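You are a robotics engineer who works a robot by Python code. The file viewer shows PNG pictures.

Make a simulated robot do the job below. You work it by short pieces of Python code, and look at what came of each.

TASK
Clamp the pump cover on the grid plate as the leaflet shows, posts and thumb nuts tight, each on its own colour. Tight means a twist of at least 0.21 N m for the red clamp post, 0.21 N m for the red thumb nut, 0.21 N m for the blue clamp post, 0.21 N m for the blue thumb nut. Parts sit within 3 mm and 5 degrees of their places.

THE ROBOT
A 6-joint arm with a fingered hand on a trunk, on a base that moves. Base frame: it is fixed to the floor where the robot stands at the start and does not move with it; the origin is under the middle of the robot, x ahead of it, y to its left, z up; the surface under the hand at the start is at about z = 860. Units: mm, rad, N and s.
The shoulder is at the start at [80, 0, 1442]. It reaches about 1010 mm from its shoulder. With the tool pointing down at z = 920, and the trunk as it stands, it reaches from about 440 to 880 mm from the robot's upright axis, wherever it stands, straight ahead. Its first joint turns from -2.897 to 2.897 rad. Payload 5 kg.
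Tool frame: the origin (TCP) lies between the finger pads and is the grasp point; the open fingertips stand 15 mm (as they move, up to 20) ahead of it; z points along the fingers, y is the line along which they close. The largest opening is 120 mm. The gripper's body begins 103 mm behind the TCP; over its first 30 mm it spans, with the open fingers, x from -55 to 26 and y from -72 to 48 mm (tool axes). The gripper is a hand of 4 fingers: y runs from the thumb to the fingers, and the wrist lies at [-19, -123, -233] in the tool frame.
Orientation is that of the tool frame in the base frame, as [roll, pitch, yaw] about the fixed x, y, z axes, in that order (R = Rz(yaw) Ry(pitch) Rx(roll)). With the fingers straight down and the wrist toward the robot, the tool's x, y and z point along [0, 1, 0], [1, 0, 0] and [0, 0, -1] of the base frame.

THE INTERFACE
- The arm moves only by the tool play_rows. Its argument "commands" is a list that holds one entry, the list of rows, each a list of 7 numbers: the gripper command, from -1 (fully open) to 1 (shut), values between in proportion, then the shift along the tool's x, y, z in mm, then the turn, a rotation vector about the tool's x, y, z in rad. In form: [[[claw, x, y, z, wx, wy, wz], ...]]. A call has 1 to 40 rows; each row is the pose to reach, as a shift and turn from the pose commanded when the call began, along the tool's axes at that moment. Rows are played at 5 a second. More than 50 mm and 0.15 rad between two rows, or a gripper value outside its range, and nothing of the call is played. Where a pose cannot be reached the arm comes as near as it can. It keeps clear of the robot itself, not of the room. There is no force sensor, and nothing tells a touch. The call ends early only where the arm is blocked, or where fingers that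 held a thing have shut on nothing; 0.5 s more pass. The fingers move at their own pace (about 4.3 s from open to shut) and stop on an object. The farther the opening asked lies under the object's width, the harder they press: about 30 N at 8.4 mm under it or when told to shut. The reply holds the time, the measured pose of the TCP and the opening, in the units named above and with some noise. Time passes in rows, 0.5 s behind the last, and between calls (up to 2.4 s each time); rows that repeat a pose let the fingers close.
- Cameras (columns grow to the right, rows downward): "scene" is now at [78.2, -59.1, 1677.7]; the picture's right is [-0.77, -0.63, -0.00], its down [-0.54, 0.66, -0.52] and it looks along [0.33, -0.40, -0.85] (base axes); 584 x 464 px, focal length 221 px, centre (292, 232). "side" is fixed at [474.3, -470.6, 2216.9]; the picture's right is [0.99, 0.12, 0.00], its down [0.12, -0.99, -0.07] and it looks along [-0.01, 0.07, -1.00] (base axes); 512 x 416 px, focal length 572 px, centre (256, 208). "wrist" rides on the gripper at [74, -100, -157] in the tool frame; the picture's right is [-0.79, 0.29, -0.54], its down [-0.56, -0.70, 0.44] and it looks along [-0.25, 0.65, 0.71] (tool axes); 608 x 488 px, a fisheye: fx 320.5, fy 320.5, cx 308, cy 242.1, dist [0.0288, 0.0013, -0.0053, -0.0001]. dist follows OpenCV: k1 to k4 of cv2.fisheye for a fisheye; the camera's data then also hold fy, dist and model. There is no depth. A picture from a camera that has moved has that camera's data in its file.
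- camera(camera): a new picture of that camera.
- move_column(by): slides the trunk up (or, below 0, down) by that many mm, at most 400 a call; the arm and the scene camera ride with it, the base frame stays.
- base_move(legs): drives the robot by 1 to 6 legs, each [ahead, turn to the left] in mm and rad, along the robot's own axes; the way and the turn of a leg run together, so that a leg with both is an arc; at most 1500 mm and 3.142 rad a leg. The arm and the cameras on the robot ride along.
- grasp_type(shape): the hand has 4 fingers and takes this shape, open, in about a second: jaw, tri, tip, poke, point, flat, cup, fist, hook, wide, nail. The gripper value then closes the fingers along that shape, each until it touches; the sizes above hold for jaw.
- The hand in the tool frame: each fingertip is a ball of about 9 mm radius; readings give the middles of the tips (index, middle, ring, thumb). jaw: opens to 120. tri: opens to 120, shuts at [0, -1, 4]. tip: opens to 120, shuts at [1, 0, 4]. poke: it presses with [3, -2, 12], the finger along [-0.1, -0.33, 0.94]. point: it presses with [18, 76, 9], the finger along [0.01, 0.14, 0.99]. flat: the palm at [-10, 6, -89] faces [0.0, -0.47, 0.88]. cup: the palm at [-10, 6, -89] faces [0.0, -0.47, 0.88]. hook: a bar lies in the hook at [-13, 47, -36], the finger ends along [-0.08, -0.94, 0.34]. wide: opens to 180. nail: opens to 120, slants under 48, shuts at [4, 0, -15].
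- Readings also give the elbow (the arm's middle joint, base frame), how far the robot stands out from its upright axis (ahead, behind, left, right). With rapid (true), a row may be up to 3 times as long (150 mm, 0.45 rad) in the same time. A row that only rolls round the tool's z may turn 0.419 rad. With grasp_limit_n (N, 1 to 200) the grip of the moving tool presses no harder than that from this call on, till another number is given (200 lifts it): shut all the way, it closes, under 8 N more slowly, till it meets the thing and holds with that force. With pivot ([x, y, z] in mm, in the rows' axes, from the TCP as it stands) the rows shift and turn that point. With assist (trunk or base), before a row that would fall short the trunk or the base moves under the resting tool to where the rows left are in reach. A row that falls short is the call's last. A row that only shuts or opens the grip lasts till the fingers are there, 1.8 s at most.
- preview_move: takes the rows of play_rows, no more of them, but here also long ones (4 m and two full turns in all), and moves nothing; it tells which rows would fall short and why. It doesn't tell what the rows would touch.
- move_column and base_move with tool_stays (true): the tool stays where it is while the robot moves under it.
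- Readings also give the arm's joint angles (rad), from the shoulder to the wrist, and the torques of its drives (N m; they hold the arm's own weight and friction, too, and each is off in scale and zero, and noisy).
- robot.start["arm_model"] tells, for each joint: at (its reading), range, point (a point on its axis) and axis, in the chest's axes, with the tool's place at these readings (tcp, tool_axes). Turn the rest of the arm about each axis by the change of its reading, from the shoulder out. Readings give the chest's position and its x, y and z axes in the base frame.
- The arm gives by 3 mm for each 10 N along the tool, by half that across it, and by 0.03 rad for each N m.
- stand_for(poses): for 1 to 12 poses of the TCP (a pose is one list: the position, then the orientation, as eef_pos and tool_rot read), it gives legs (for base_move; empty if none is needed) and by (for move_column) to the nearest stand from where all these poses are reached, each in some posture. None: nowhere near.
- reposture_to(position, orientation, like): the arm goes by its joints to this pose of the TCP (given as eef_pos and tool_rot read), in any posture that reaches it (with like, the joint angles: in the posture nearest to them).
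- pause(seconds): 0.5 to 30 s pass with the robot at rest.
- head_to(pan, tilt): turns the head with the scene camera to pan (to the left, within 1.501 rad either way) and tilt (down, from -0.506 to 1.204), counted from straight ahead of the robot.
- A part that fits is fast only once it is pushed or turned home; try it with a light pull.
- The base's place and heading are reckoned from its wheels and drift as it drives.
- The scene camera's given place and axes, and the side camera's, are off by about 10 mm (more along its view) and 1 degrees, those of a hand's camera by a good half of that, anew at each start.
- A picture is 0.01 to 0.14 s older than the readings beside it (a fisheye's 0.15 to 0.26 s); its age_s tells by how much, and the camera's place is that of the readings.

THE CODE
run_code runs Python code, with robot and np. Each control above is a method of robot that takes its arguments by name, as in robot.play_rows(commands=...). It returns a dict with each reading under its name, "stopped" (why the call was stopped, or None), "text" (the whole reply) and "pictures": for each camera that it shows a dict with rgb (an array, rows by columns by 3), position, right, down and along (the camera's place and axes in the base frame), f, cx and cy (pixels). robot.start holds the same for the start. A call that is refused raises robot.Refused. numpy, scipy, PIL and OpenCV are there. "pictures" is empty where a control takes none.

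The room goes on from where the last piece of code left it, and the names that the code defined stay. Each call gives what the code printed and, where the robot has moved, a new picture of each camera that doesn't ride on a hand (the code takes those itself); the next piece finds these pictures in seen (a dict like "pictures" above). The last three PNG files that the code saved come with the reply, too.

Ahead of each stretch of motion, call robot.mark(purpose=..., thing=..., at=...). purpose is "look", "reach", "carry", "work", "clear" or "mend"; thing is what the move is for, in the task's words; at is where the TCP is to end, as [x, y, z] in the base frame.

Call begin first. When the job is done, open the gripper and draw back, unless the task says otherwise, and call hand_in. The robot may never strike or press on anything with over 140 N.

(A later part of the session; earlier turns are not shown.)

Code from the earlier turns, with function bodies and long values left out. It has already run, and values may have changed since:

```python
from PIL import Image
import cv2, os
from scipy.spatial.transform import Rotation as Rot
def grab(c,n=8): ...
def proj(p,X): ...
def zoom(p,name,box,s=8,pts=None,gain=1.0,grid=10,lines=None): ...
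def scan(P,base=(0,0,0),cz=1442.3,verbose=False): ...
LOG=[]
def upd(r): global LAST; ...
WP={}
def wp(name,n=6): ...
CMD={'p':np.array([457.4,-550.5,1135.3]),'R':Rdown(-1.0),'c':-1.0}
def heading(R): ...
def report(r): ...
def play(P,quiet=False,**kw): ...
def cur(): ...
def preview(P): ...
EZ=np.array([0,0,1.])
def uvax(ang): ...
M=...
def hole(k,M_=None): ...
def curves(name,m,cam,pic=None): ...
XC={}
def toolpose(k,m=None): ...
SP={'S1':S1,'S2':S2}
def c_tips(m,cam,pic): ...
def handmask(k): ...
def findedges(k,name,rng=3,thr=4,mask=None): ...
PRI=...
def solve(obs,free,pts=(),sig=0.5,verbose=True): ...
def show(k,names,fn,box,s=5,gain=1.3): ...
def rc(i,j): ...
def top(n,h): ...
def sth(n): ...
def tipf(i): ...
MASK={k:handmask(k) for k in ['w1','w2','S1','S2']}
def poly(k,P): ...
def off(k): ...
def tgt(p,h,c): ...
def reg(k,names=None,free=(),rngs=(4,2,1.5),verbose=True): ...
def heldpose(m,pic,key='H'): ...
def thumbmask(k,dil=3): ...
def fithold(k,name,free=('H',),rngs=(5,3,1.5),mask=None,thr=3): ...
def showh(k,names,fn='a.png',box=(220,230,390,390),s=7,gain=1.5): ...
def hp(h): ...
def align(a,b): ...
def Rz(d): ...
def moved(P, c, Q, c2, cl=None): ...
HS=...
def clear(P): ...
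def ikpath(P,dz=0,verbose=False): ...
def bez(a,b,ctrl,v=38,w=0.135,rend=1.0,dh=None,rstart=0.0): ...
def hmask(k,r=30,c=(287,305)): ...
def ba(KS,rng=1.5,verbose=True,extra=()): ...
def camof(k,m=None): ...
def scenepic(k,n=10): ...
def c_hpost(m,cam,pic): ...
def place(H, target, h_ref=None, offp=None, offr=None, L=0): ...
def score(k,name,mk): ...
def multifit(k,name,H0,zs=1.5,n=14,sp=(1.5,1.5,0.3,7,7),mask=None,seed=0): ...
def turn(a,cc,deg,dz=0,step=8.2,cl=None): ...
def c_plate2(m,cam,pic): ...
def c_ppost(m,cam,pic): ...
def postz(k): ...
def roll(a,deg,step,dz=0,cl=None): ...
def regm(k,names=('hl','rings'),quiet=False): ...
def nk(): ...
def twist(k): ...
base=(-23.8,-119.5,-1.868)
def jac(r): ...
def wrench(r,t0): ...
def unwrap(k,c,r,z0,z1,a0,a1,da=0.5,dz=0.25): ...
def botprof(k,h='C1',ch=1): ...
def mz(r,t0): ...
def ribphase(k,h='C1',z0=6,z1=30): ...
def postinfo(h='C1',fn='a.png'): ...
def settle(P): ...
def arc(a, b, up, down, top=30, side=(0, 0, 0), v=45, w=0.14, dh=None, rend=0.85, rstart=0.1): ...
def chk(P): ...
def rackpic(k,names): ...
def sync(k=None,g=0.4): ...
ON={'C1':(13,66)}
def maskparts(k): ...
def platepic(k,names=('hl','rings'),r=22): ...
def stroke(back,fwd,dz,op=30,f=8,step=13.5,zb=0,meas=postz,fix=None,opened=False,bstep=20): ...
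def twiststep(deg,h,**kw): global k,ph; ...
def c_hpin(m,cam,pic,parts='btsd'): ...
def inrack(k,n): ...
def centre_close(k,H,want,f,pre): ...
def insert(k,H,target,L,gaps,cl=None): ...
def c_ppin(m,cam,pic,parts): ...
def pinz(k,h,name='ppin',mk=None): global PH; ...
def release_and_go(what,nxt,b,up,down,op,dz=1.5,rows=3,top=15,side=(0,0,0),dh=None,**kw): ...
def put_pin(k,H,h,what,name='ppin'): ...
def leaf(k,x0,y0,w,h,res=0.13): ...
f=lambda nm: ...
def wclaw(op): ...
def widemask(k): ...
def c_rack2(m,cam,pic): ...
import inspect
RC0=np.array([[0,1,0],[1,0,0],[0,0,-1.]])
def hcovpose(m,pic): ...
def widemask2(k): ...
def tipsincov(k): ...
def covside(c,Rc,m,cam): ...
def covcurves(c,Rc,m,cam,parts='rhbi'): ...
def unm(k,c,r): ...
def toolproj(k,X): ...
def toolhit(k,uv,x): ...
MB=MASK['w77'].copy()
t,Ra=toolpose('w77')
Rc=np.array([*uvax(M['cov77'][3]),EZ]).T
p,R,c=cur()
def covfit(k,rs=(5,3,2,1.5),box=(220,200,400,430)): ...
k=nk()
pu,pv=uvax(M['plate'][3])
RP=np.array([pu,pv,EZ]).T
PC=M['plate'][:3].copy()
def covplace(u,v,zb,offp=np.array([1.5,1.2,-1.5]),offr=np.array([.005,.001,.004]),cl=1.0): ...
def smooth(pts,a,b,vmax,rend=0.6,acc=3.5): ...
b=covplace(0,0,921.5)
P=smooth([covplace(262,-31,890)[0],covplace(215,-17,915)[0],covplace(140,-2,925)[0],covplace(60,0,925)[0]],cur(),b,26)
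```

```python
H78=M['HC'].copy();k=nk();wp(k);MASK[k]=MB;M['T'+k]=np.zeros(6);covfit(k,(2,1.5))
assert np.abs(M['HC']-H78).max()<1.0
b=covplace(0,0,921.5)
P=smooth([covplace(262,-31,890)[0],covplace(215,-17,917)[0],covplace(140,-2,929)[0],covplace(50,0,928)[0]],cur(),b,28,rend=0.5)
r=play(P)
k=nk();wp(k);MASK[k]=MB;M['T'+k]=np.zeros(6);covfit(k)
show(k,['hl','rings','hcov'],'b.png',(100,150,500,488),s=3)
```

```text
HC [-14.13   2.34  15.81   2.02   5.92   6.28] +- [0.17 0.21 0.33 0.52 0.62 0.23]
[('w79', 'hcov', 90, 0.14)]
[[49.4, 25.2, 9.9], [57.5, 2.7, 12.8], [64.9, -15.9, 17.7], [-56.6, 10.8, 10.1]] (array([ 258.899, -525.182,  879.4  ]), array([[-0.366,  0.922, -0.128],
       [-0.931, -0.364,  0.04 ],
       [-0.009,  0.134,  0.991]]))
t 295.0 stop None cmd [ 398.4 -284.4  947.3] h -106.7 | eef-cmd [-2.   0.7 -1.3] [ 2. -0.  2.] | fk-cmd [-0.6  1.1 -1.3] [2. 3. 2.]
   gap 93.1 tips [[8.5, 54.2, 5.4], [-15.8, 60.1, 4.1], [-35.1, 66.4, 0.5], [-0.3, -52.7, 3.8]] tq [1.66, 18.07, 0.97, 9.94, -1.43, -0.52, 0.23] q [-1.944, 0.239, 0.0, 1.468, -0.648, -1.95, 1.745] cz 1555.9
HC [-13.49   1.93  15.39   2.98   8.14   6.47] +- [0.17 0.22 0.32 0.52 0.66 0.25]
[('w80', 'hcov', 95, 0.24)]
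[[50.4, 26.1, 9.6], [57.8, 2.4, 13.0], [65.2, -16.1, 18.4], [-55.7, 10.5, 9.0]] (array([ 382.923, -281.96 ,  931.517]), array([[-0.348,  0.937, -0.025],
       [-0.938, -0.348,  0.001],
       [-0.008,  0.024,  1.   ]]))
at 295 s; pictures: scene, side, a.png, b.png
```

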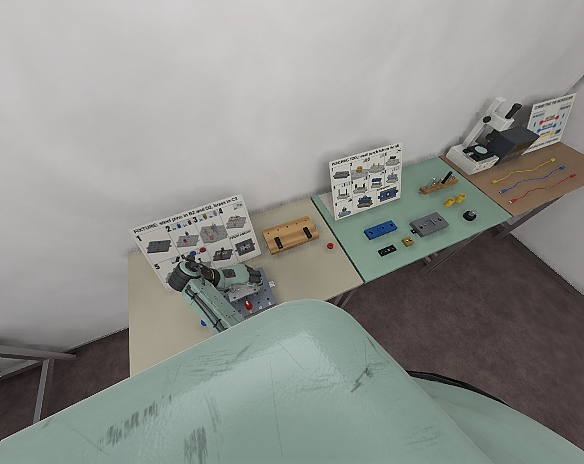

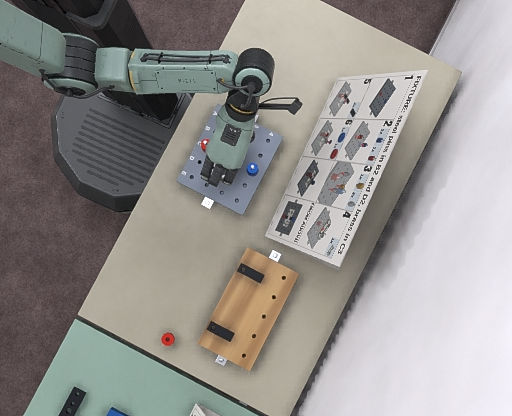

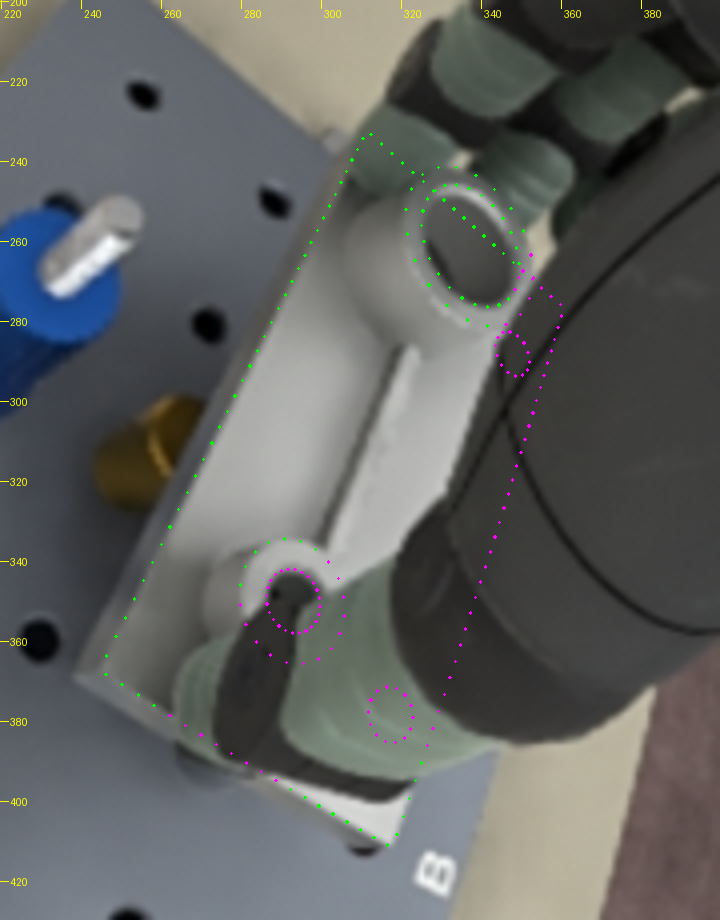

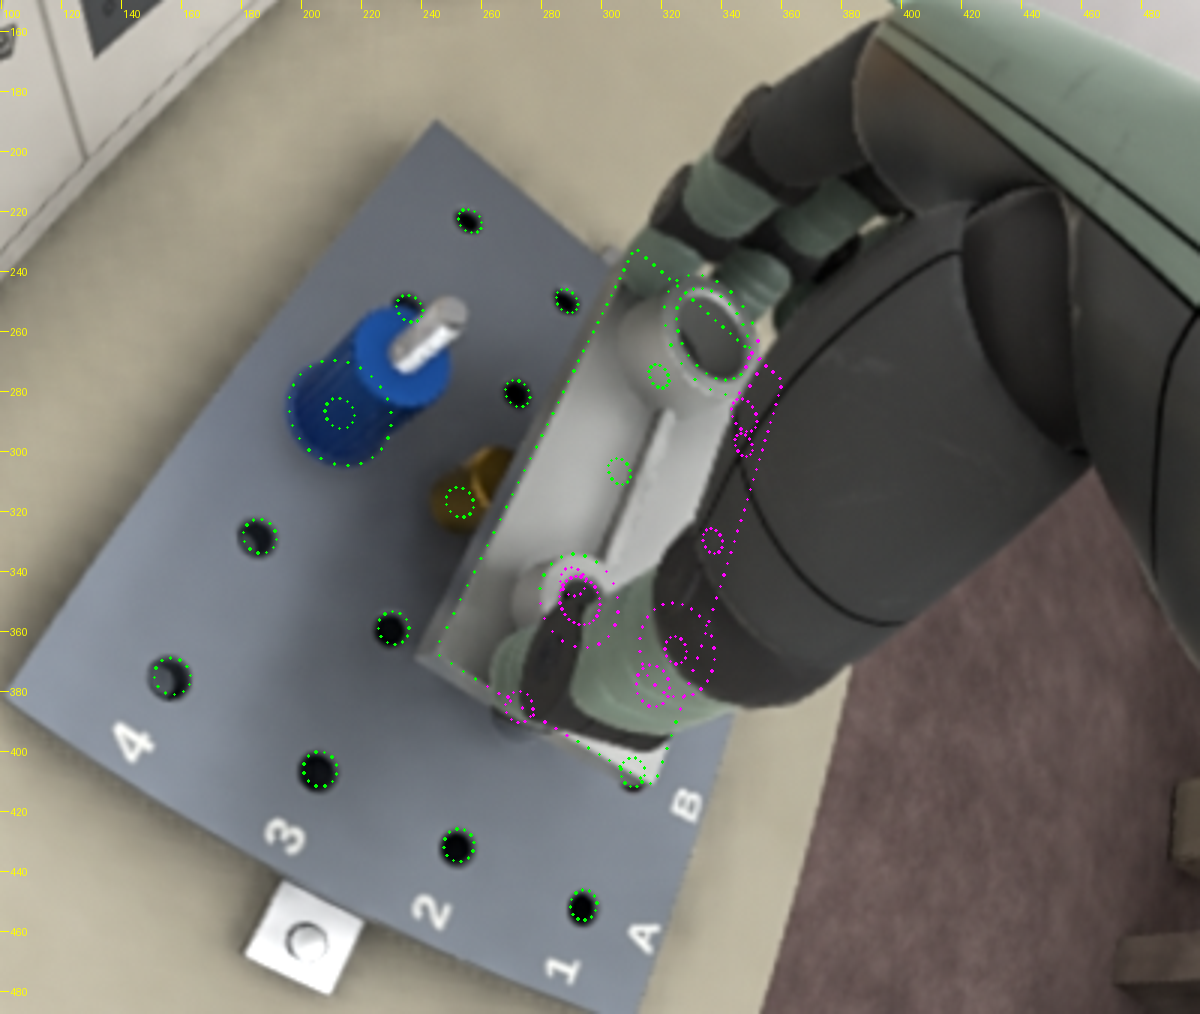

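```python
M['cth2']=np.array([9.4]);PRI['cth2']=(np.array([9.4]),np.array([0.3]))
XC['hcovs']=lambda m,cam,pic:covside(*hcovpose(m,pic),m,cam)
MB=np.zeros((488,608),np.uint8)
cv2.fillPoly(MB,[np.array([(260,370),(274,357),(283,345),(292,345),(301,344),(316,331),(330,318),(343,282),(352,268),(360,245),(385,230),(440,205),(607,270),(607,380),(460,302),(400,358),(365,387),(326,392),(316,402),(284,396),(262,394)],np.int32)],255)
cv2.fillPoly(MB,[np.array([(303,242),(310,225),(325,195),(390,150),(440,150),(607,215),(607,280),(360,262),(353,268),(348,250),(338,243.5),(327,243),(321,250)],np.int32)],255)
cv2.ellipse(MB,(338,261),(15,8),55,0,360,255,-1)
def covpic(k,new=True):
    if new: wp(k);M['T'+k]=np.zeros(6)
    MASK[k]=MB.copy()
    for rng in (3,2,1.5): solve([findedges(k,nm,rng,mask=MB) for nm in ('hcov','hcovs')],['HC'],verbose=rng==1.5)
    q=camof(k);c,Rc=hcovpose(M,q);im=MB.copy()
    def hull(X): cv2.fillConvexPoly(im,cv2.convexHull(proj(q,np.array(X)).round().astype(np.int32)),255)
    hull([c+Rc@[i*63,j*32,z] for i in(-1,1) for j in(-1,1) for z in(-10,0)])
    for nm,r_,h_ in [('C1',13,42),('C4',13,42),('C3',10,26),('B2',10,26),('D2',10,26),('C4',5,67),('C1',5,67)]: hull([hole(nm)+[r_*np.cos(a),r_*np.sin(a),z] for a in np.arange(0,6.28,.4) for z in(0,h_)])
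    MASK[k]=im
    for rng in (3,2,1.5): solve([findedges(k,nm,rng) for nm in ('hl',)],['T'+k],verbose=rng==1.5)
    c,Rc=hcovpose(M,camof(k))
    print('centre',((c-PC)@RP).round(2),'bottom',round(c[2]-9.4,1),'rot deg',np.degrees(Rot.from_matrix(RP.T@Rc).as_rotvec()).round(2))
    for s,nm in((-1,'B2'),(1,'D2')): print(nm,((c+Rc@[40*s,-M['covd'][3],-9.4]-hole(nm))@RP).round(2))
    print('off',off(k)[0].round(1),(off(k)[1]*1000).round(0),tipsincov(k).tolist())
    MASK[k]=MB;show(k,['hcov','hcovs'],'a.png',(220,210,380,430),s=5);MASK[k]=im
covpic(k,False)
k=nk();covpic(k)
```

```text
HC [-13.43   1.93  15.42   2.96   8.53   6.39] +- [0.12 0.16 0.27 0.46 0.5  0.2 ]
[('w80', 'hcov', 88, 0.25), ('w80', 'hcovs', 60, 0.17)]
Tw80 [-1.2  -0.99 -0.72  0.09  0.03  1.5 ] +- [0.19 0.15 0.25 1.83 2.25 1.24]
[('w80', 'hl', 107, 0.32)]
centre [ 2.46 -2.21 52.69] bottom 921.4 rot deg [ 1.57  0.45 -0.1 ]
B2 [ 2.39 -1.89 43.06]
D2 [ 2.3  -2.02 42.43]
off [-2.2 -0.5 -2. ] [2. 0. 3.] [[50.4, 26.1, 9.5], [57.8, 2.4, 13.0], [65.2, -16.1, 18.5], [-55.7, 10.5, 9.0]]
HC [-13.42   1.91  15.38   2.95   8.49   6.37] +- [0.12 0.16 0.27 0.46 0.5  0.2 ]
[('w81', 'hcov', 88, 0.23), ('w81', 'hcovs', 58, 0.14)]
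Tw81 [-1.19 -0.99 -0.66  0.11  0.05  1.32] +- [0.19 0.15 0.25 1.83 2.25 1.26]
[('w81', 'hl', 106, 0.3)]
centre [ 2.43 -2.2  52.79] bottom 921.5 rot deg [ 1.54  0.44 -0.09]
B2 [ 2.37 -1.88 43.17]
D2 [ 2.28 -2.   42.55]
off [-2.2 -0.5 -1.9] [2. 0. 3.] [[50.5, 26.0, 9.5], [57.8, 2.4, 13.0], [65.2, -16.1, 18.4], [-55.7, 10.5, 8.9]]
at 295 s; pictures: a.png
```

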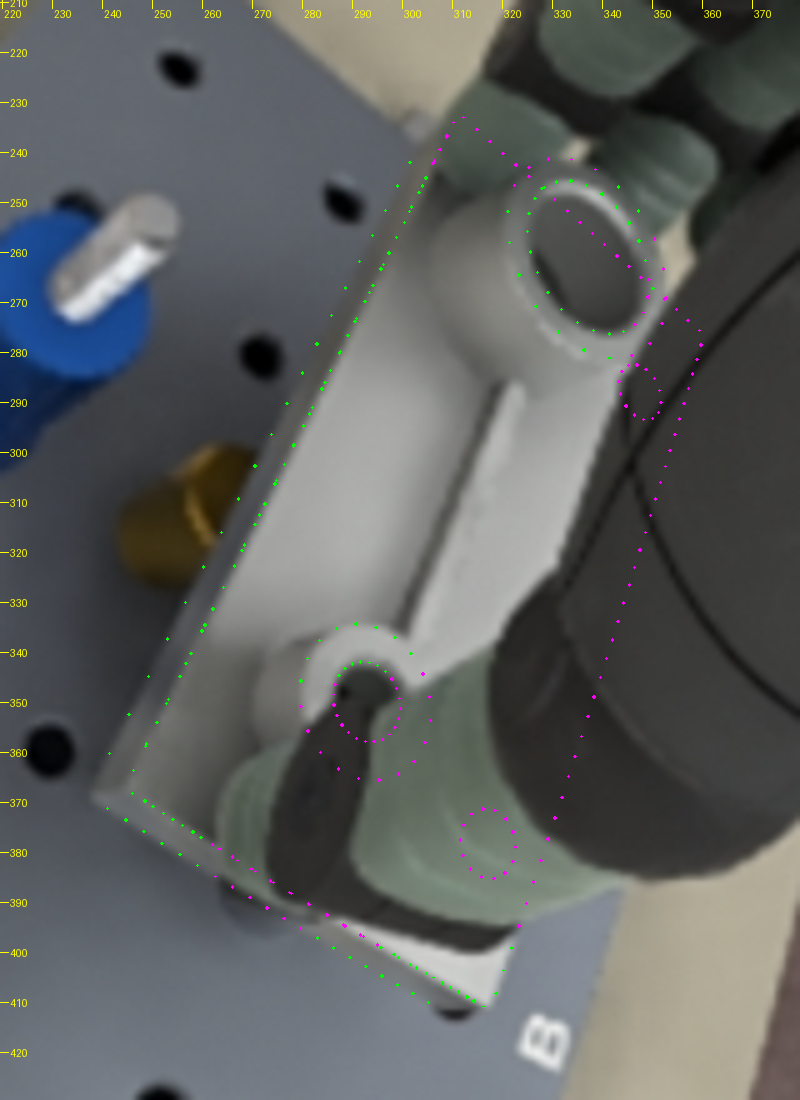

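```python
def covmove(k,zs,du=0,dv=0,g=1.0):
    c,Rc=hcovpose(M,camof(k));pt=c+Rc@[0,-M['covd'][3],-9.4];Q=Rot.from_rotvec(g*Rot.from_matrix(RP@Rc.T).as_rotvec()).as_matrix();sync(k,0.4);a=cur()
    return [moved(a,pt,Q,hole('C2')+du*pu+dv*pv+[0,0,z]) for z in zs]
P=covmove(k,[41,39.2,38.9]);robot.mark(purpose='carry',thing='pump cover',at=(P[-1][0]-[0,0,15]).round(1).tolist())
play(P);k=nk();covpic(k)
```

```text
t 296.0 stop None cmd [ 399.4 -283.4  940.5] h -106.5 | eef-cmd [2.3 2.1 0.2] [ 6.  3. -1.] | fk-cmd [2.8 2.  0.4] [ 6.  4. -2.]
   gap 94.2 tips [[7.4, 54.6, 5.5], [-15.8, 60.1, 4.1], [-35.1, 66.4, 0.5], [-0.3, -52.7, 3.8]] tq [0.83, 18.84, 0.62, 10.26, -1.48, -0.56, 0.28] q [-1.943, 0.269, 0.0, 1.41, -0.639, -1.951, 1.745] cz 1555.9
HC [-13.62   1.97  15.54   2.5    7.26   6.38] +- [0.11 0.14 0.25 0.37 0.48 0.18]
[('w82', 'hcov', 88, 0.16), ('w82', 'hcovs', 58, 0.1)]
Tw82 [-1.21 -1.22 -1.02 -1.5  -0.99  0.91] +- [0.17 0.14 0.26 1.78 2.24 1.25]
[('w82', 'hl', 94, 0.31)]
centre [-0.72  0.79 47.85] bottom 916.5 rot deg [-0.82 -0.12 -0.13]
B2 [-0.7   0.75 38.65]
D2 [-0.79  0.56 38.82]
off [ 1.2  0.3 -0.3] [ 5.  1. -0.] [[50.9, 25.0, 9.7], [57.8, 2.4, 12.9], [65.2, -16.1, 18.0], [-55.7, 10.6, 9.5]]
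at 296 s; pictures: scene, side, a.png
```

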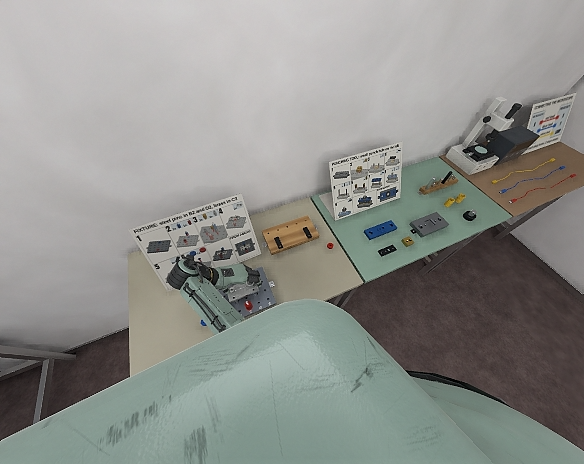

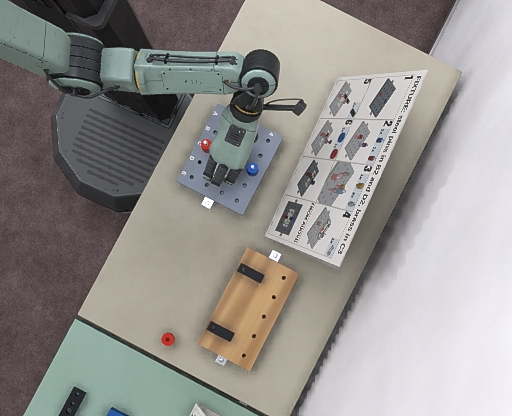

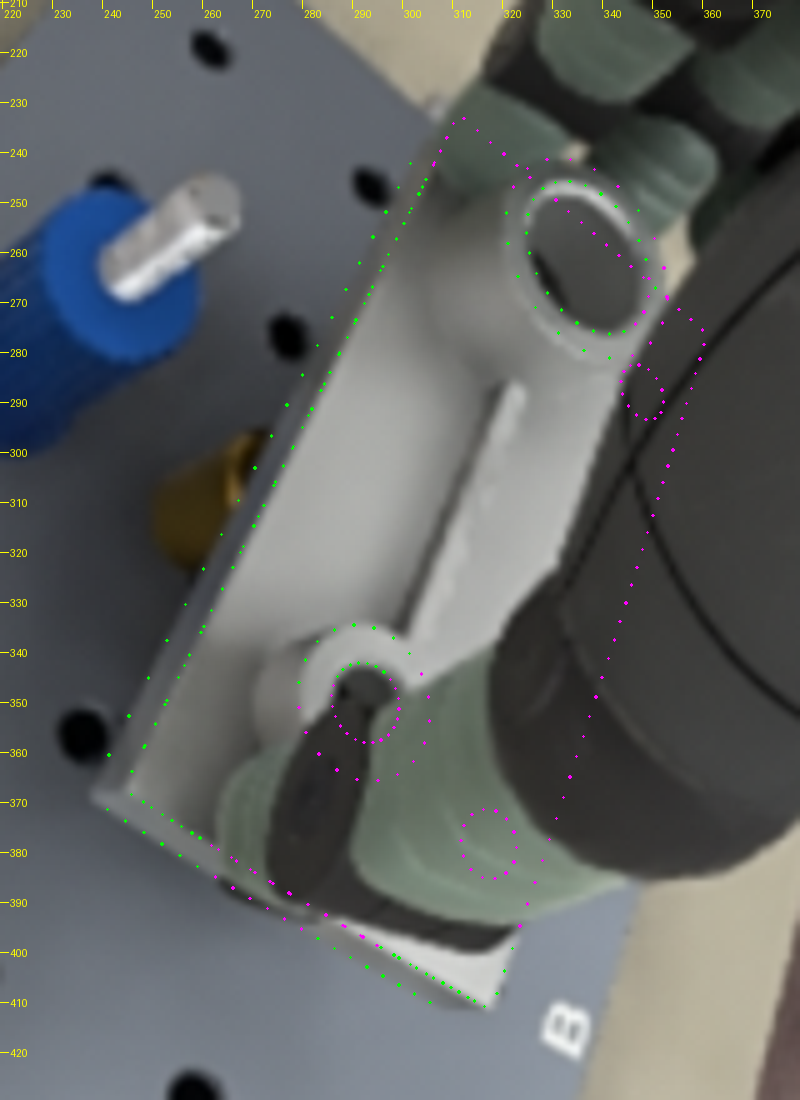

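```python
P=covmove(k,[38,36.5,34.5,32.6,32.3],du=-0.15,dv=0.15,g=0.5)
play(P);k=nk();covpic(k)
```

```text
t 297.2 stop None cmd [ 399.8 -283.4  934. ] h -106.5 | eef-cmd [1.8 1.  1. ] [0. 3. 7.] | fk-cmd [3.4 1.6 1.7] [-0.  4.  7.]
   gap 94.2 tips [[7.4, 54.6, 5.5], [-15.8, 60.1, 4.1], [-35.1, 66.4, 0.5], [-0.3, -52.7, 3.8]] tq [0.97, 18.46, 0.56, 10.34, -1.59, -0.47, 0.26] q [-1.946, 0.264, 0.0, 1.401, -0.642, -1.93, 1.752] cz 1555.9
HC [-13.72   1.9   15.3    2.62   6.32   6.39] +- [0.11 0.16 0.27 0.43 0.51 0.19]
[('w83', 'hcov', 87, 0.2), ('w83', 'hcovs', 56, 0.13)]
Tw83 [-1.08 -0.89 -0.62  0.24  0.47  0.84] +- [0.18 0.13 0.27 1.86 2.25 1.26]
[('w83', 'hl', 88, 0.34)]
centre [-0.17  1.78 42.8 ] bottom 911.5 rot deg [-1.04 -0.2   0.37]
B2 [ 0.04  1.35 33.62]
D2 [-0.05  1.86 33.9 ]
off [ 1.6 -0.4  1. ] [0. 3. 8.] [[51.0, 25.0, 9.7], [57.9, 2.4, 12.7], [65.3, -16.2, 17.7], [-55.6, 10.6, 9.3]]
at 297 s; pictures: scene, side, a.png
```

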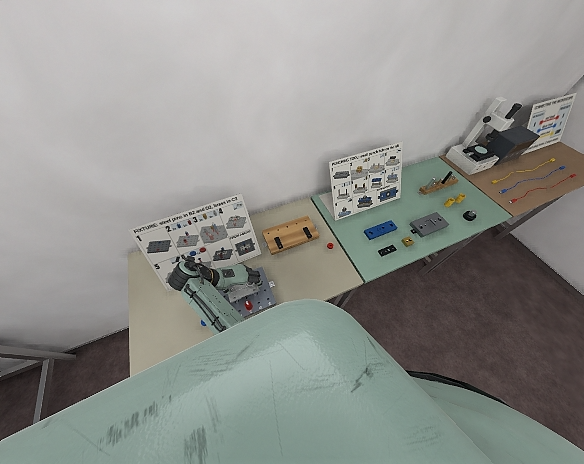

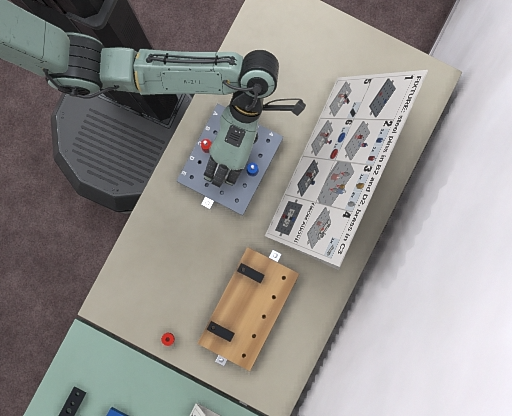

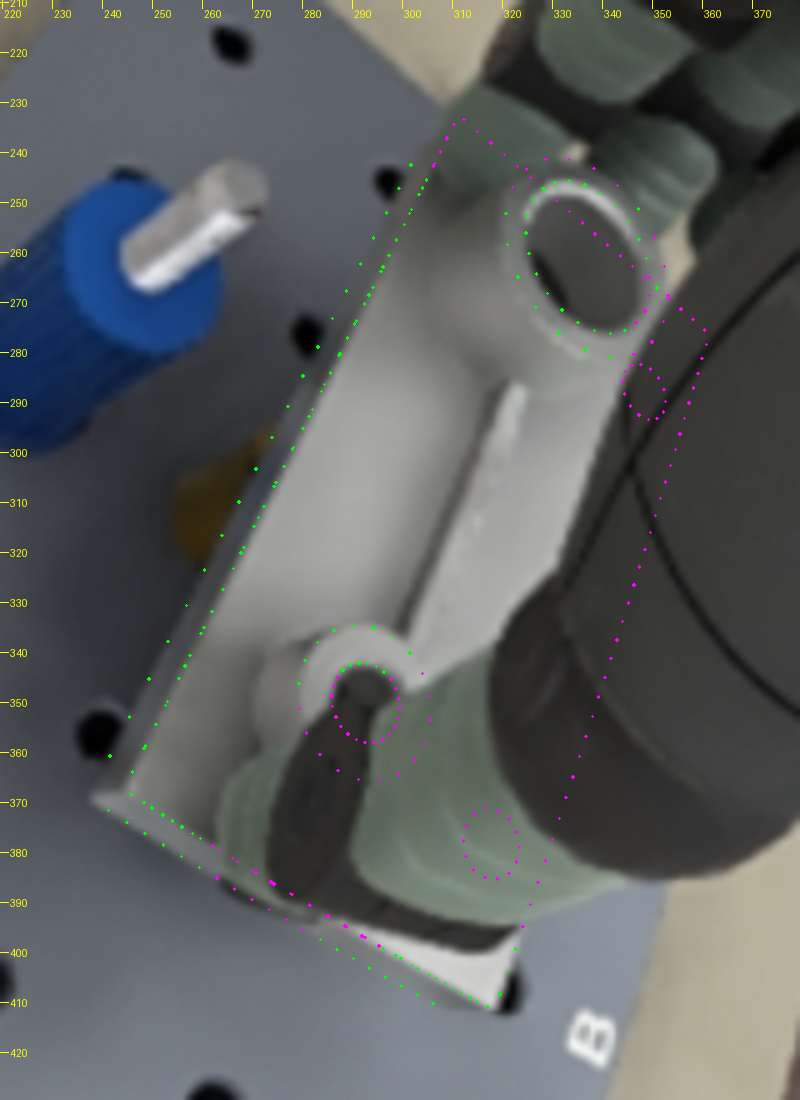

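```python
P=covmove(k,[33.2,31.8,30,28.4,28.1],du=0,dv=0.3,g=0.6)
play(P);k=nk();covpic(k)
```

```text
t 298.2 stop None cmd [ 399.9 -283.5  929.7] h -106.5 | eef-cmd [ 0.7 -0.2  0.6] [ 2. -1. -1.] | fk-cmd [1.5 2.  1.1] [ 3.  1. -1.]
   gap 94.2 tips [[7.4, 54.6, 5.5], [-15.8, 60.1, 4.1], [-35.1, 66.4, 0.5], [-0.3, -52.7, 3.8]] tq [1.29, 19.18, 0.33, 9.91, -1.43, -0.57, 0.26] q [-1.946, 0.255, 0.0, 1.401, -0.635, -1.918, 1.773] cz 1555.9
HC [-13.7    1.95  15.39   2.61   6.58   6.4 ] +- [0.11 0.16 0.28 0.42 0.51 0.19]
[('w84', 'hcov', 88, 0.21), ('w84', 'hcovs', 59, 0.14)]
Tw84 [-1.14 -0.73  0.22 -1.02 -0.74  1.  ] +- [0.17 0.13 0.28 1.86 2.23 1.18]
[('w84', 'hl', 85, 0.31)]
centre [-0.18  0.37 38.77] bottom 907.4 rot deg [-0.12  0.04 -0.16]
B2 [-0.2   0.46 29.43]
D2 [-0.29  0.23 29.38]
off [-0.   0.1  1.5] [ 1. -1. -1.] [[50.9, 25.1, 9.7], [57.8, 2.4, 12.8], [65.2, -16.2, 17.8], [-55.7, 10.6, 9.4]]
at 298 s; pictures: scene, side, a.png
```

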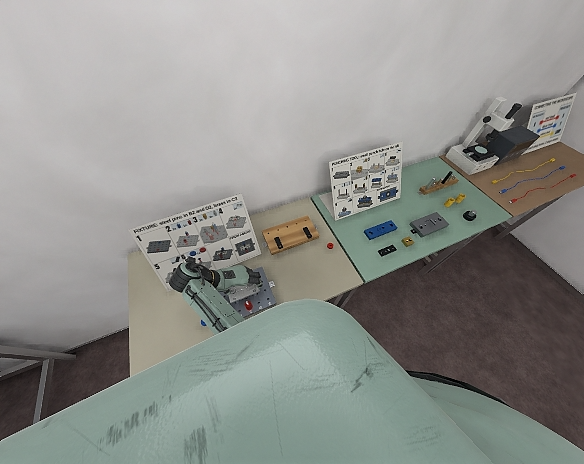

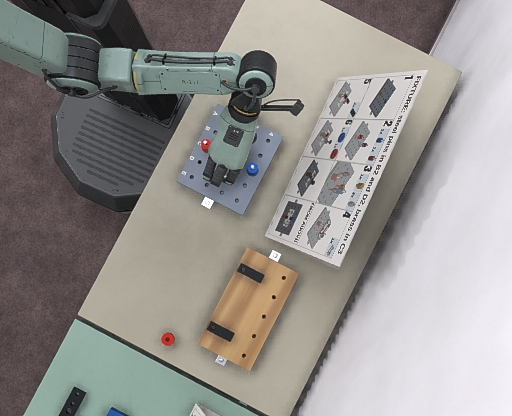

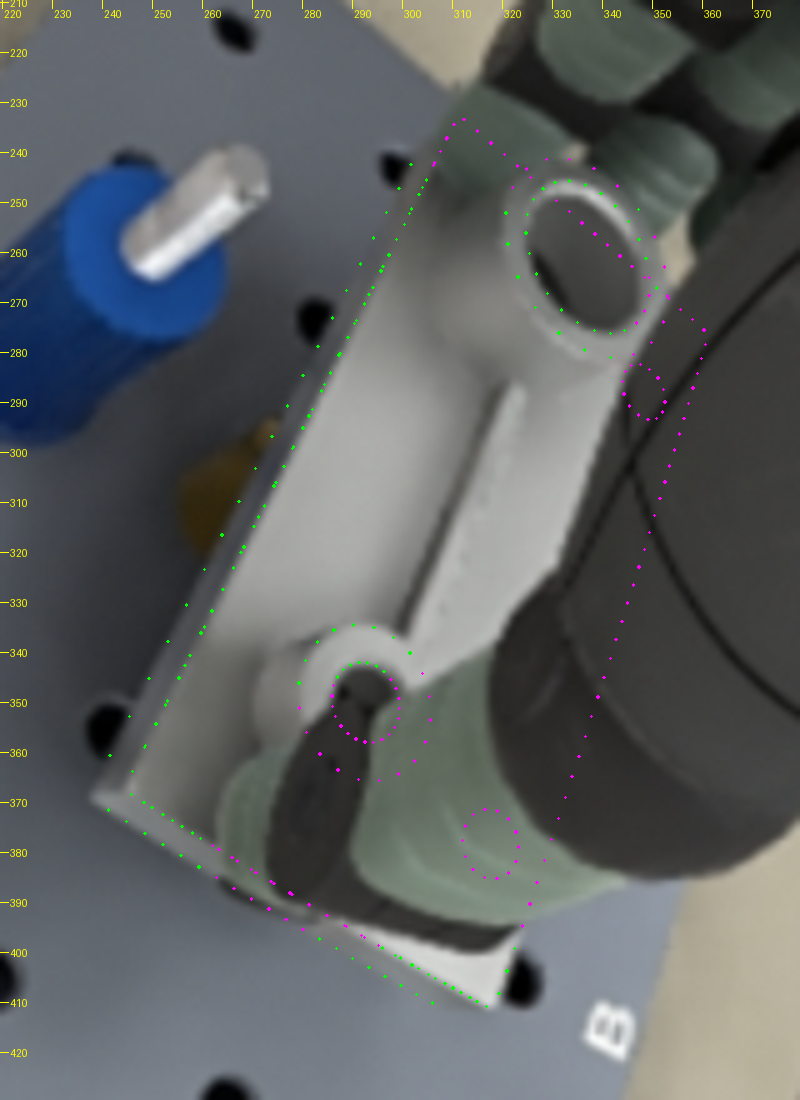

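```python
t0=np.array(LAST['joint torques'])
P=covmove(k,[28,26,24.2,23.2,23.0],du=-0.1,dv=0.15,g=0.3)
play(P);k=nk();covpic(k);print(mz(LAST,t0))
```

```text
t 299.3 stop None cmd [ 399.6 -283.4  924.8] h -106.5 | eef-cmd [1.2 0.6 2.6] [ 2. -2. -2.] | fk-cmd [2.5 1.7 2.3] [ 0. -2. -3.]
   gap 94.1 tips [[7.4, 54.6, 5.5], [-15.8, 60.1, 4.1], [-35.1, 66.4, 0.5], [-0.7, -51.9, 4.0]] tq [0.23, 15.4, 0.87, 7.47, -0.54, -0.14, 0.21] q [-1.946, 0.257, 0.0, 1.386, -0.634, -1.906, 1.784] cz 1556.0
HC [-13.83   1.97  14.82   2.89   6.02   6.12] +- [0.12 0.18 0.31 0.47 0.56 0.19]
[('w85', 'hcov', 92, 0.27), ('w85', 'hcovs', 57, 0.17)]
Tw85 [-1.21 -0.2  -0.43 -1.37 -1.13  3.01] +- [0.17 0.12 0.28 1.85 2.23 1.24]
[('w85', 'hl', 77, 0.29)]
centre [-0.79  0.06 35.08] bottom 903.8 rot deg [-0.23  0.19  0.07]
B2 [-0.75 -0.03 25.9 ]
D2 [-0.84  0.07 25.63]
off [0.2 0.7 2.2] [-0. -4.  0.] [[50.9, 25.0, 9.4], [57.8, 2.3, 12.4], [65.1, -16.3, 17.3], [-54.9, 10.4, 8.5]]
[ 0.87 -1.15  8.12  0.03]
at 299 s; pictures: scene, side, a.png
```

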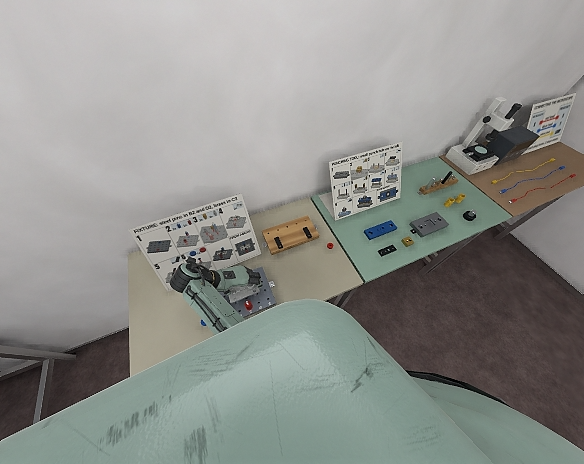

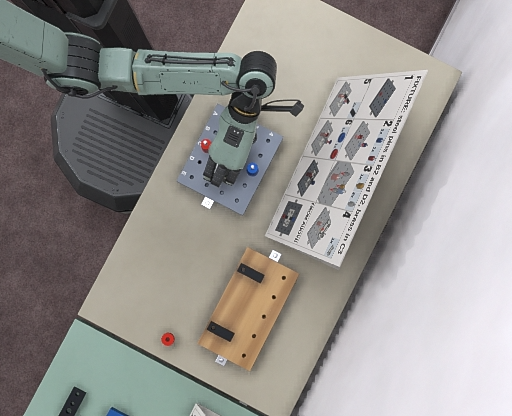

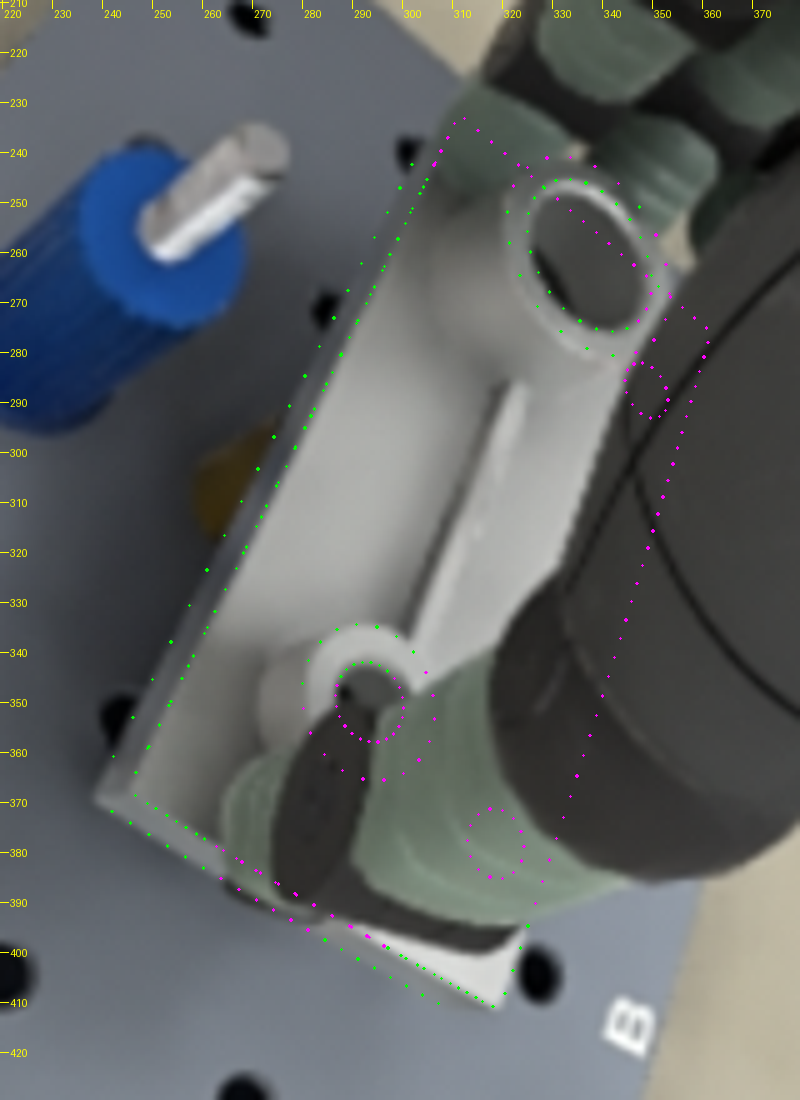

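```python
out=[]
for kk in WP:
    q=camof(kk)
    for nm in('st1','st2'):
        c=np.r_[M[nm][:2],890];uv=proj(q,c[None])[0];d=c-q['position']
        if 10<uv[0]<598 and 10<uv[1]<478 and d@q['along']>0 and not(kk in MASK and MASK[kk][int(uv[1]),int(uv[0])]): out.append((kk,nm,round(np.linalg.norm(d)),round(np.degrees(np.arcsin(-d[2]/np.linalg.norm(d)))),round(np.degrees(np.arctan2(d[1],d[0])))))
print(out)
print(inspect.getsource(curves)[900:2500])
```

```text
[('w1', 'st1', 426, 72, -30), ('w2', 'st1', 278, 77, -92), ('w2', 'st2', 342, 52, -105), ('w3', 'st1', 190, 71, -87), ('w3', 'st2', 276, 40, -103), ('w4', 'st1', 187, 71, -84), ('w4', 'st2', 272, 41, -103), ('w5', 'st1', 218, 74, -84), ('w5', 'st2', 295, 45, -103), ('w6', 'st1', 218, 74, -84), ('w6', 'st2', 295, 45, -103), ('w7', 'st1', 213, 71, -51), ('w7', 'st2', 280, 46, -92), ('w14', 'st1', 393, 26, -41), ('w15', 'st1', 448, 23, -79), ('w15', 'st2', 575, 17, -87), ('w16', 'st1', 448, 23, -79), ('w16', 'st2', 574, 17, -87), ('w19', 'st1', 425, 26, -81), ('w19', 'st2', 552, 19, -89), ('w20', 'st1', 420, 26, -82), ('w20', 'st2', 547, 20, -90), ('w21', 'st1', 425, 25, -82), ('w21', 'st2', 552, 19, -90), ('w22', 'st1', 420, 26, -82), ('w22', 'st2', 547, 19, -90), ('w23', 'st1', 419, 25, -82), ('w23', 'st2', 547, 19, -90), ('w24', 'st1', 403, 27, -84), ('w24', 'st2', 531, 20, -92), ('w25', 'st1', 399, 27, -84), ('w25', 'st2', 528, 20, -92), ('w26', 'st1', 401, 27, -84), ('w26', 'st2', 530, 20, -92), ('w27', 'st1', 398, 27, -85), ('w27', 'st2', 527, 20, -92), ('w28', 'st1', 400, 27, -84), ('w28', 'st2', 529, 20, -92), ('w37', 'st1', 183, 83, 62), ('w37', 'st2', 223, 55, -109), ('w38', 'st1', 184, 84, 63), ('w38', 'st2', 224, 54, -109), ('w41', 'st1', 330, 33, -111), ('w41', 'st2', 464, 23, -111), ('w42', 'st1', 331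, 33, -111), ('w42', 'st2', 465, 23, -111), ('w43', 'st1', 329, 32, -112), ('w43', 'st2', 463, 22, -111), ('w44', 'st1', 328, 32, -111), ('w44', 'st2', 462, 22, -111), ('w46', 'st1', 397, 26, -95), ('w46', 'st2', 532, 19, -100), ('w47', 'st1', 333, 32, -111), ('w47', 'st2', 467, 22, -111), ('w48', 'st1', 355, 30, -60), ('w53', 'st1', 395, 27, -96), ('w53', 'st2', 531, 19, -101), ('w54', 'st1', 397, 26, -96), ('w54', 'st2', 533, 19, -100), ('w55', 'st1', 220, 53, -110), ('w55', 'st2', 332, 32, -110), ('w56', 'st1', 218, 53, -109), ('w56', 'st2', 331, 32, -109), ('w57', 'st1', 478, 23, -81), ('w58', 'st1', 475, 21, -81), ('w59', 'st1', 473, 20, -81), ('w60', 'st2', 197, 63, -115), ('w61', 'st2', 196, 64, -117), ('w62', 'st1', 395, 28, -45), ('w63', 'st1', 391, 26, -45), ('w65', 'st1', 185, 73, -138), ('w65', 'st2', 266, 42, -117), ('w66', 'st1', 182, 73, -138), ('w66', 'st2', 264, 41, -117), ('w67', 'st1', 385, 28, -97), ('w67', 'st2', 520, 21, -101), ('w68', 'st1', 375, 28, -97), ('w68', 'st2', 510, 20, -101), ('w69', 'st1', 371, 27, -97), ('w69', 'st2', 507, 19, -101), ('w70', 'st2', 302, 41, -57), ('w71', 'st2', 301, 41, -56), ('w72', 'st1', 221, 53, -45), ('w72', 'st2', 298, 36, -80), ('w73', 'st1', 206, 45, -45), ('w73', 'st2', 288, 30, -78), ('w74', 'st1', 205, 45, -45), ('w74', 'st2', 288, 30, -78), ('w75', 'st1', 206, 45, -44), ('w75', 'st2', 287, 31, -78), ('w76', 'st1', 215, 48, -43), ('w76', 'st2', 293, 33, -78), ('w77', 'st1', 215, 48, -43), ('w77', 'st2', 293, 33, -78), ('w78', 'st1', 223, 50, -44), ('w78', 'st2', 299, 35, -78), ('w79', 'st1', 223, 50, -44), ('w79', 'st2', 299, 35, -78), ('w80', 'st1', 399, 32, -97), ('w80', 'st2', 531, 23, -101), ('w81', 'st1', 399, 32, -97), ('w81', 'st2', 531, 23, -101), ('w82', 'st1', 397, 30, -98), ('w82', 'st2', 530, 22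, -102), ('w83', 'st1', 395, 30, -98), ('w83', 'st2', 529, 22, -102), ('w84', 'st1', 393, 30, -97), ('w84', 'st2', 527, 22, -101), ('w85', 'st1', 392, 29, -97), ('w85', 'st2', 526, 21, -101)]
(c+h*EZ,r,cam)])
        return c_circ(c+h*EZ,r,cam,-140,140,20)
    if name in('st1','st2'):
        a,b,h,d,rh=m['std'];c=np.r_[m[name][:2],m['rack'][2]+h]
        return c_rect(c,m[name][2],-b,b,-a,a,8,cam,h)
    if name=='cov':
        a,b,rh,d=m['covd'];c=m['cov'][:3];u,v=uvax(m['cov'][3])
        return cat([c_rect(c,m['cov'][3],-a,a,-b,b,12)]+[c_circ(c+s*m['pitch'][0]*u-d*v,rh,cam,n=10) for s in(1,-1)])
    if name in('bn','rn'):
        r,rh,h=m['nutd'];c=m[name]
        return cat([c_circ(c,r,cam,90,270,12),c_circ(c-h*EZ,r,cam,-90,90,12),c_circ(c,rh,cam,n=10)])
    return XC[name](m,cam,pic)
at 299 s; pictures: none, as the robot has not moved
```

```python
def mont(items,fn,w=60,h=50,s=4,nc=3,gain=2.0,over=None):
    ims=[]
    for kk,c in items:
        q=camof(kk);u,v=proj(q,np.array(c,float)[None])[0];Hh,W=q['rgb'].shape[:2];x0=int(np.clip(u-w,0,W-2*w));y0=int(np.clip(v-h,0,Hh-2*h));box=(x0,y0,x0+2*w,y0+2*h)
        if over: show(kk,over,fn,box,s=s,gain=gain);ims.append(Image.open(fn).copy())
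        else: ims.append(zoom(q,None,box,s,gain=gain,grid=20))
    W,Hh=ims[0].size;o=Image.new('RGB',(nc*W,-(-len(ims)//nc)*Hh))
    for i,x in enumerate(ims): o.paste(x,(i%nc*W,i//nc*Hh))
    o.save(fn)
s1=np.r_[M['st1'][:2],890];s2=np.r_[M['st2'][:2],890]
mont([('w55',s1),('w74',s1),('w43',s1),('w37',s1),('w66',s2),('w85',s1)],'a.png',w=50,h=50,s=4)
```

```text
at 299 s; pictures: a.png
```

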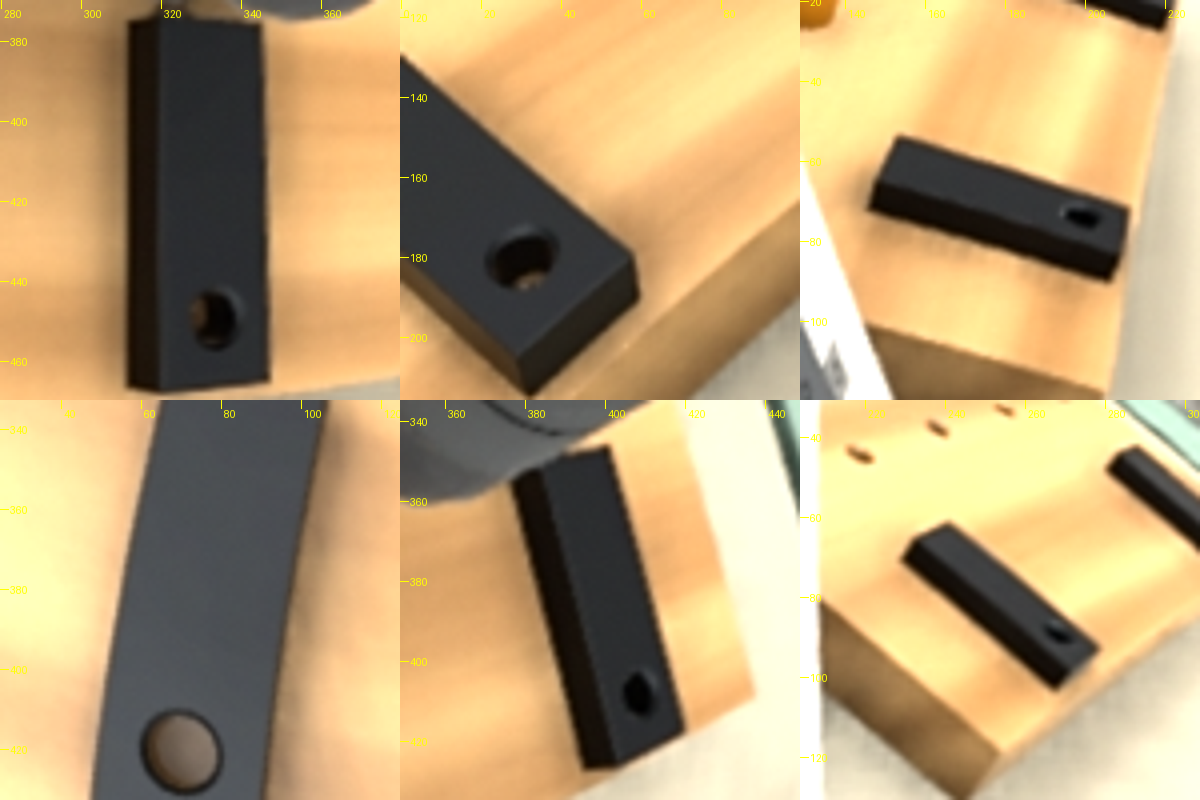

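```python
T=[(r['finger_gap'],r['fingertips']) for r in LOG if r.get('shape')=='tri']
seen_=set()
for g,t in T:
    key=round(g/2)
    if key not in seen_: seen_.add(key);print(g,t)
```

```text
118.6 [[11.2, 68.1, 3.3], [-10.7, 68.6, 4.6], [-32.4, -8.9, -59.8], [-0.3, -69.8, 2.3]]
59.1 [[10.8, 39.0, 4.8], [-11.0, 39.1, 5.2], [-33.2, -7.3, -65.0], [0.5, -39.8, 3.2]]
43.7 [[10.5, 31.2, 5.0], [-10.6, 31.4, 5.0], [-33.2, -7.3, -65.0], [0.4, -32.5, 3.0]]
16.6 [[11.4, 16.6, 3.8], [-10.1, 10.1, 4.5], [-33.4, -7.7, -72.5], [0.8, -20.2, 2.5]]
10.5 [[14.0, 20.6, 4.6], [-12.8, -0.7, -0.3], [-33.4, -5.6, -77.3], [-1.6, -12.6, 0.7]]
11.6 [[9.0, 24.2, 4.4], [-12.0, -0.2, 1.7], [-33.4, -5.6, -77.3], [2.4, -11.6, 1.5]]
5.7 [[13.1, 23.7, 6.7], [-12.4, -4.3, -1.0], [-33.4, -5.6, -77.3], [1.2, -10.9, 2.1]]
4.9 [[11.6, 22.8, 5.9], [-12.8, -7.1, -2.1], [-33.4, -5.6, -77.3], [0.8, -12.4, 2.4]]
35.0 [[11.2, 25.6, 5.1], [-11.2, 26.0, 4.3], [-33.4, -8.1, -64.9], [0.1, -27.8, 2.6]]
17.3 [[11.2, 15.6, 3.3], [-10.1, 16.8, 5.3], [-32.9, -7.4, -71.8], [0.0, -19.7, 3.9]]
14.6 [[11.3, 15.4, 5.3], [-10.2, 15.2, 4.6], [-33.1, -5.1, -78.2], [-1.0, -20.8, 3.5]]
31.6 [[10.0, 25.3, 5.5], [-10.4, 25.1, 4.6], [-32.8, -8.2, -65.5], [0.4, -27.3, 3.9]]
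38.8 [[11.9, 29.6, 5.1], [-11.3, 29.5, 5.1], [-33.2, -8.6, -65.8], [-0.4, -30.6, 4.3]]
40.3 [[11.3, 30.3, 5.2], [-12.3, 29.8, 4.9], [-33.5, -8.5, -66.2], [0.0, -32.2, 3.5]]
41.4 [[11.3, 30.3, 5.2], [-12.3, 29.8, 4.9], [-33.3, -8.1, -65.1], [-0.1, -31.1, 4.3]]
19.2 [[11.6, 16.1, 5.7], [-11.4, 16.2, 4.7], [-33.1, -8.5, -69.7], [0.2, -20.9, 2.9]]
7.1 [[10.0, 8.8, 4.1], [-11.3, 13.0, 5.3], [-34.7, -5.3, -77.8], [16.3, -3.2, -1.8]]
29.1 [[11.2, 24.5, 5.2], [-11.1, 24.6, 5.2], [-33.0, -8.0, -66.5], [0.1, -25.0, 3.9]]
33.5 [[10.4, 26.1, 4.7], [-11.3, 26.6, 5.2], [-32.4, -7.2, -66.6], [0.2, -27.0, 2.8]]
27.6 [[12.8, 23.2, 5.0], [-10.8, 22.5, 3.5], [-32.9, -7.8, -66.0], [-0.5, -24.5, 4.3]]
57.6 [[12.5, 38.4, 5.3], [-10.6, 39.4, 3.6], [-32.9, -7.8, -66.0], [0.1, -40.1, 4.2]]
at 299 s; pictures: none, as the robot has not moved
```

```python
for nm,P_ in [('st1',np.r_[M['st1'][:2],897]),('st1up',np.r_[M['st1'][:2],935]),('st2',np.r_[M['st2'][:2],897]),('st2up',np.r_[M['st2'][:2],935]),('C1s',hole('C1')+19*pv+[0,0,54]),('C1s up',hole('C1')+19*pv+[0,0,88]),('C4s',hole('C4')-19*pv+[0,0,54]),('C4s up',hole('C4')-19*pv+[0,0,88]),('C1n',hole('C1')+[0,0,64]),('C1n up',hole('C1')+[0,0,86]),('C4n',hole('C4')+[0,0,64]),('C4n up',hole('C4')+[0,0,86]),('rn',np.r_[M['rn'][:2],874]),('bn',np.r_[M['bn'][:2],874])]:
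    print(nm,P_.round(),scan(P_,base,1556))
print(ON,HS)
```

```text
st1 [ 468. -541.  897.] (-35, [[-125, 40]])
st1up [ 468. -541.  935.] (-35, [[-135, 50]])
st2 [ 416. -682.  897.] (-45, [[-115, 0]])
st2up [ 416. -682.  935.] (-45, [[-125, 15]])
C1s [ 346. -267.  932.] (-10, [[-110, 95]])
C1s up [ 346. -267.  966.] (-10, [[-100, 85]])
C4s [ 423. -296.  932.] (-10, [[-125, 120]])
C4s up [ 423. -296.  966.] (-10, [[-115, 100]])
C1n [ 328. -261.  942.] (-10, [[-105, 90]])
C1n up [ 328. -261.  964.] (-10, [[-100, 85]])
C4n [ 441. -302.  942.] (-10, [[-125, 130]])
C4n up [ 441. -302.  964.] (-10, [[-115, 105]])
rn [ 295. -718.  874.] (-55, [[-135, 5]])
bn [ 403. -101.  874.] (10, [[-150, 180]])
{'C1': (13, 66), 'C4': (13, 66), 'B2': (9, 38), 'D2': (9, 38), 'C3': (9, 25)} [((0, 20, 0), 20), ((0, -25, 0), 15), ((0, 45, -35), 25), ((-10, 45, -75), 35), ((-15, 10, -110), 50), ((0, -45, -50), 30), ((74, -103, -160), 28), ((-19, -70, -170), 55), ((-19, -123, -233), 65)]
at 299 s; pictures: none, as the robot has not moved
```

```python
p,R,c=cur();o=wclaw(114)
e=p+[0,0,36]+10*pu
robot.mark(purpose='clear',thing='pump cover',at=e.round(1).tolist())
P=[(p+[0,0,1.5],R,o),(p+[0,0,2.5],R,o),(p+[0,0,3.2],R,o),(p+[0,0,7],R,o),(p+[0,0,17],R,o),(p+[0,0,28]+2*pu,R,o),(p+[0,0,34]+7*pu,R,o),(e,R,o)]
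print(ikpath(P));play(P)
r=upd(robot.grasp_type(shape='tri'));CMD['c']=-1;LOG[-1]['cmd']=dict(CMD);report(r)
k=nk();wp(k);M['T'+k]=np.zeros(6);MASK[k]=handmask(k)
M['cov']=np.r_[PC[:2],PC[2]+34.5,M['plate'][3]]
show(k,['hl','cov2','st1','st2'],'a.png',(0,0,608,488),s=2)
SP['S4']=grab('side',8);MASK['S4']=handmask('S4');show('S4',['st1','st2','rn','bn','cov2'],'b.png',(140,60,340,360),s=4)
```

```text
[0.1, 0.1, 0.1, 0.09, 0.07, 0.04, 0.03, 0.03]
t 301.4 stop None cmd [ 396.2 -292.8  960.8] h -106.5 | eef-cmd [-0.3  2.4 -0.2] [ 2.  0. -1.] | fk-cmd [0.5 2.9 0. ] [ 2.  4. -2.]
   gap 112.2 tips [[7.8, 65.7, 4.7], [-14.3, 66.0, 4.5], [-35.0, 69.3, -0.2], [-0.6, -67.1, 3.9]] tq [0.78, 17.41, 0.51, 9.1, -1.29, -0.36, 0.25] q [-1.929, 0.244, 0.0, 1.504, -0.661, -1.983, 1.698] cz 1555.9
t 302.3 stop None cmd [ 396.2 -292.8  960.8] h -106.5 | eef-cmd [-0.1  2.5 -0.1] [ 2.  0. -1.] | fk-cmd [1.6 2.9 0.6] [ 2.  2. -2.]
   gap 113.2 tips [[10.7, 68.8, 3.2], [-10.2, 68.5, 5.0], [-33.3, -7.6, -63.3], [-0.4, -70.1, 2.0]] tq [1.14, 17.4, 0.71, 9.27, -1.27, -0.41, 0.22] q [-1.929, 0.246, 0.0, 1.503, -0.661, -1.983, 1.698] cz 1555.9
at 304 s; pictures: scene, side, a.png, b.png
```

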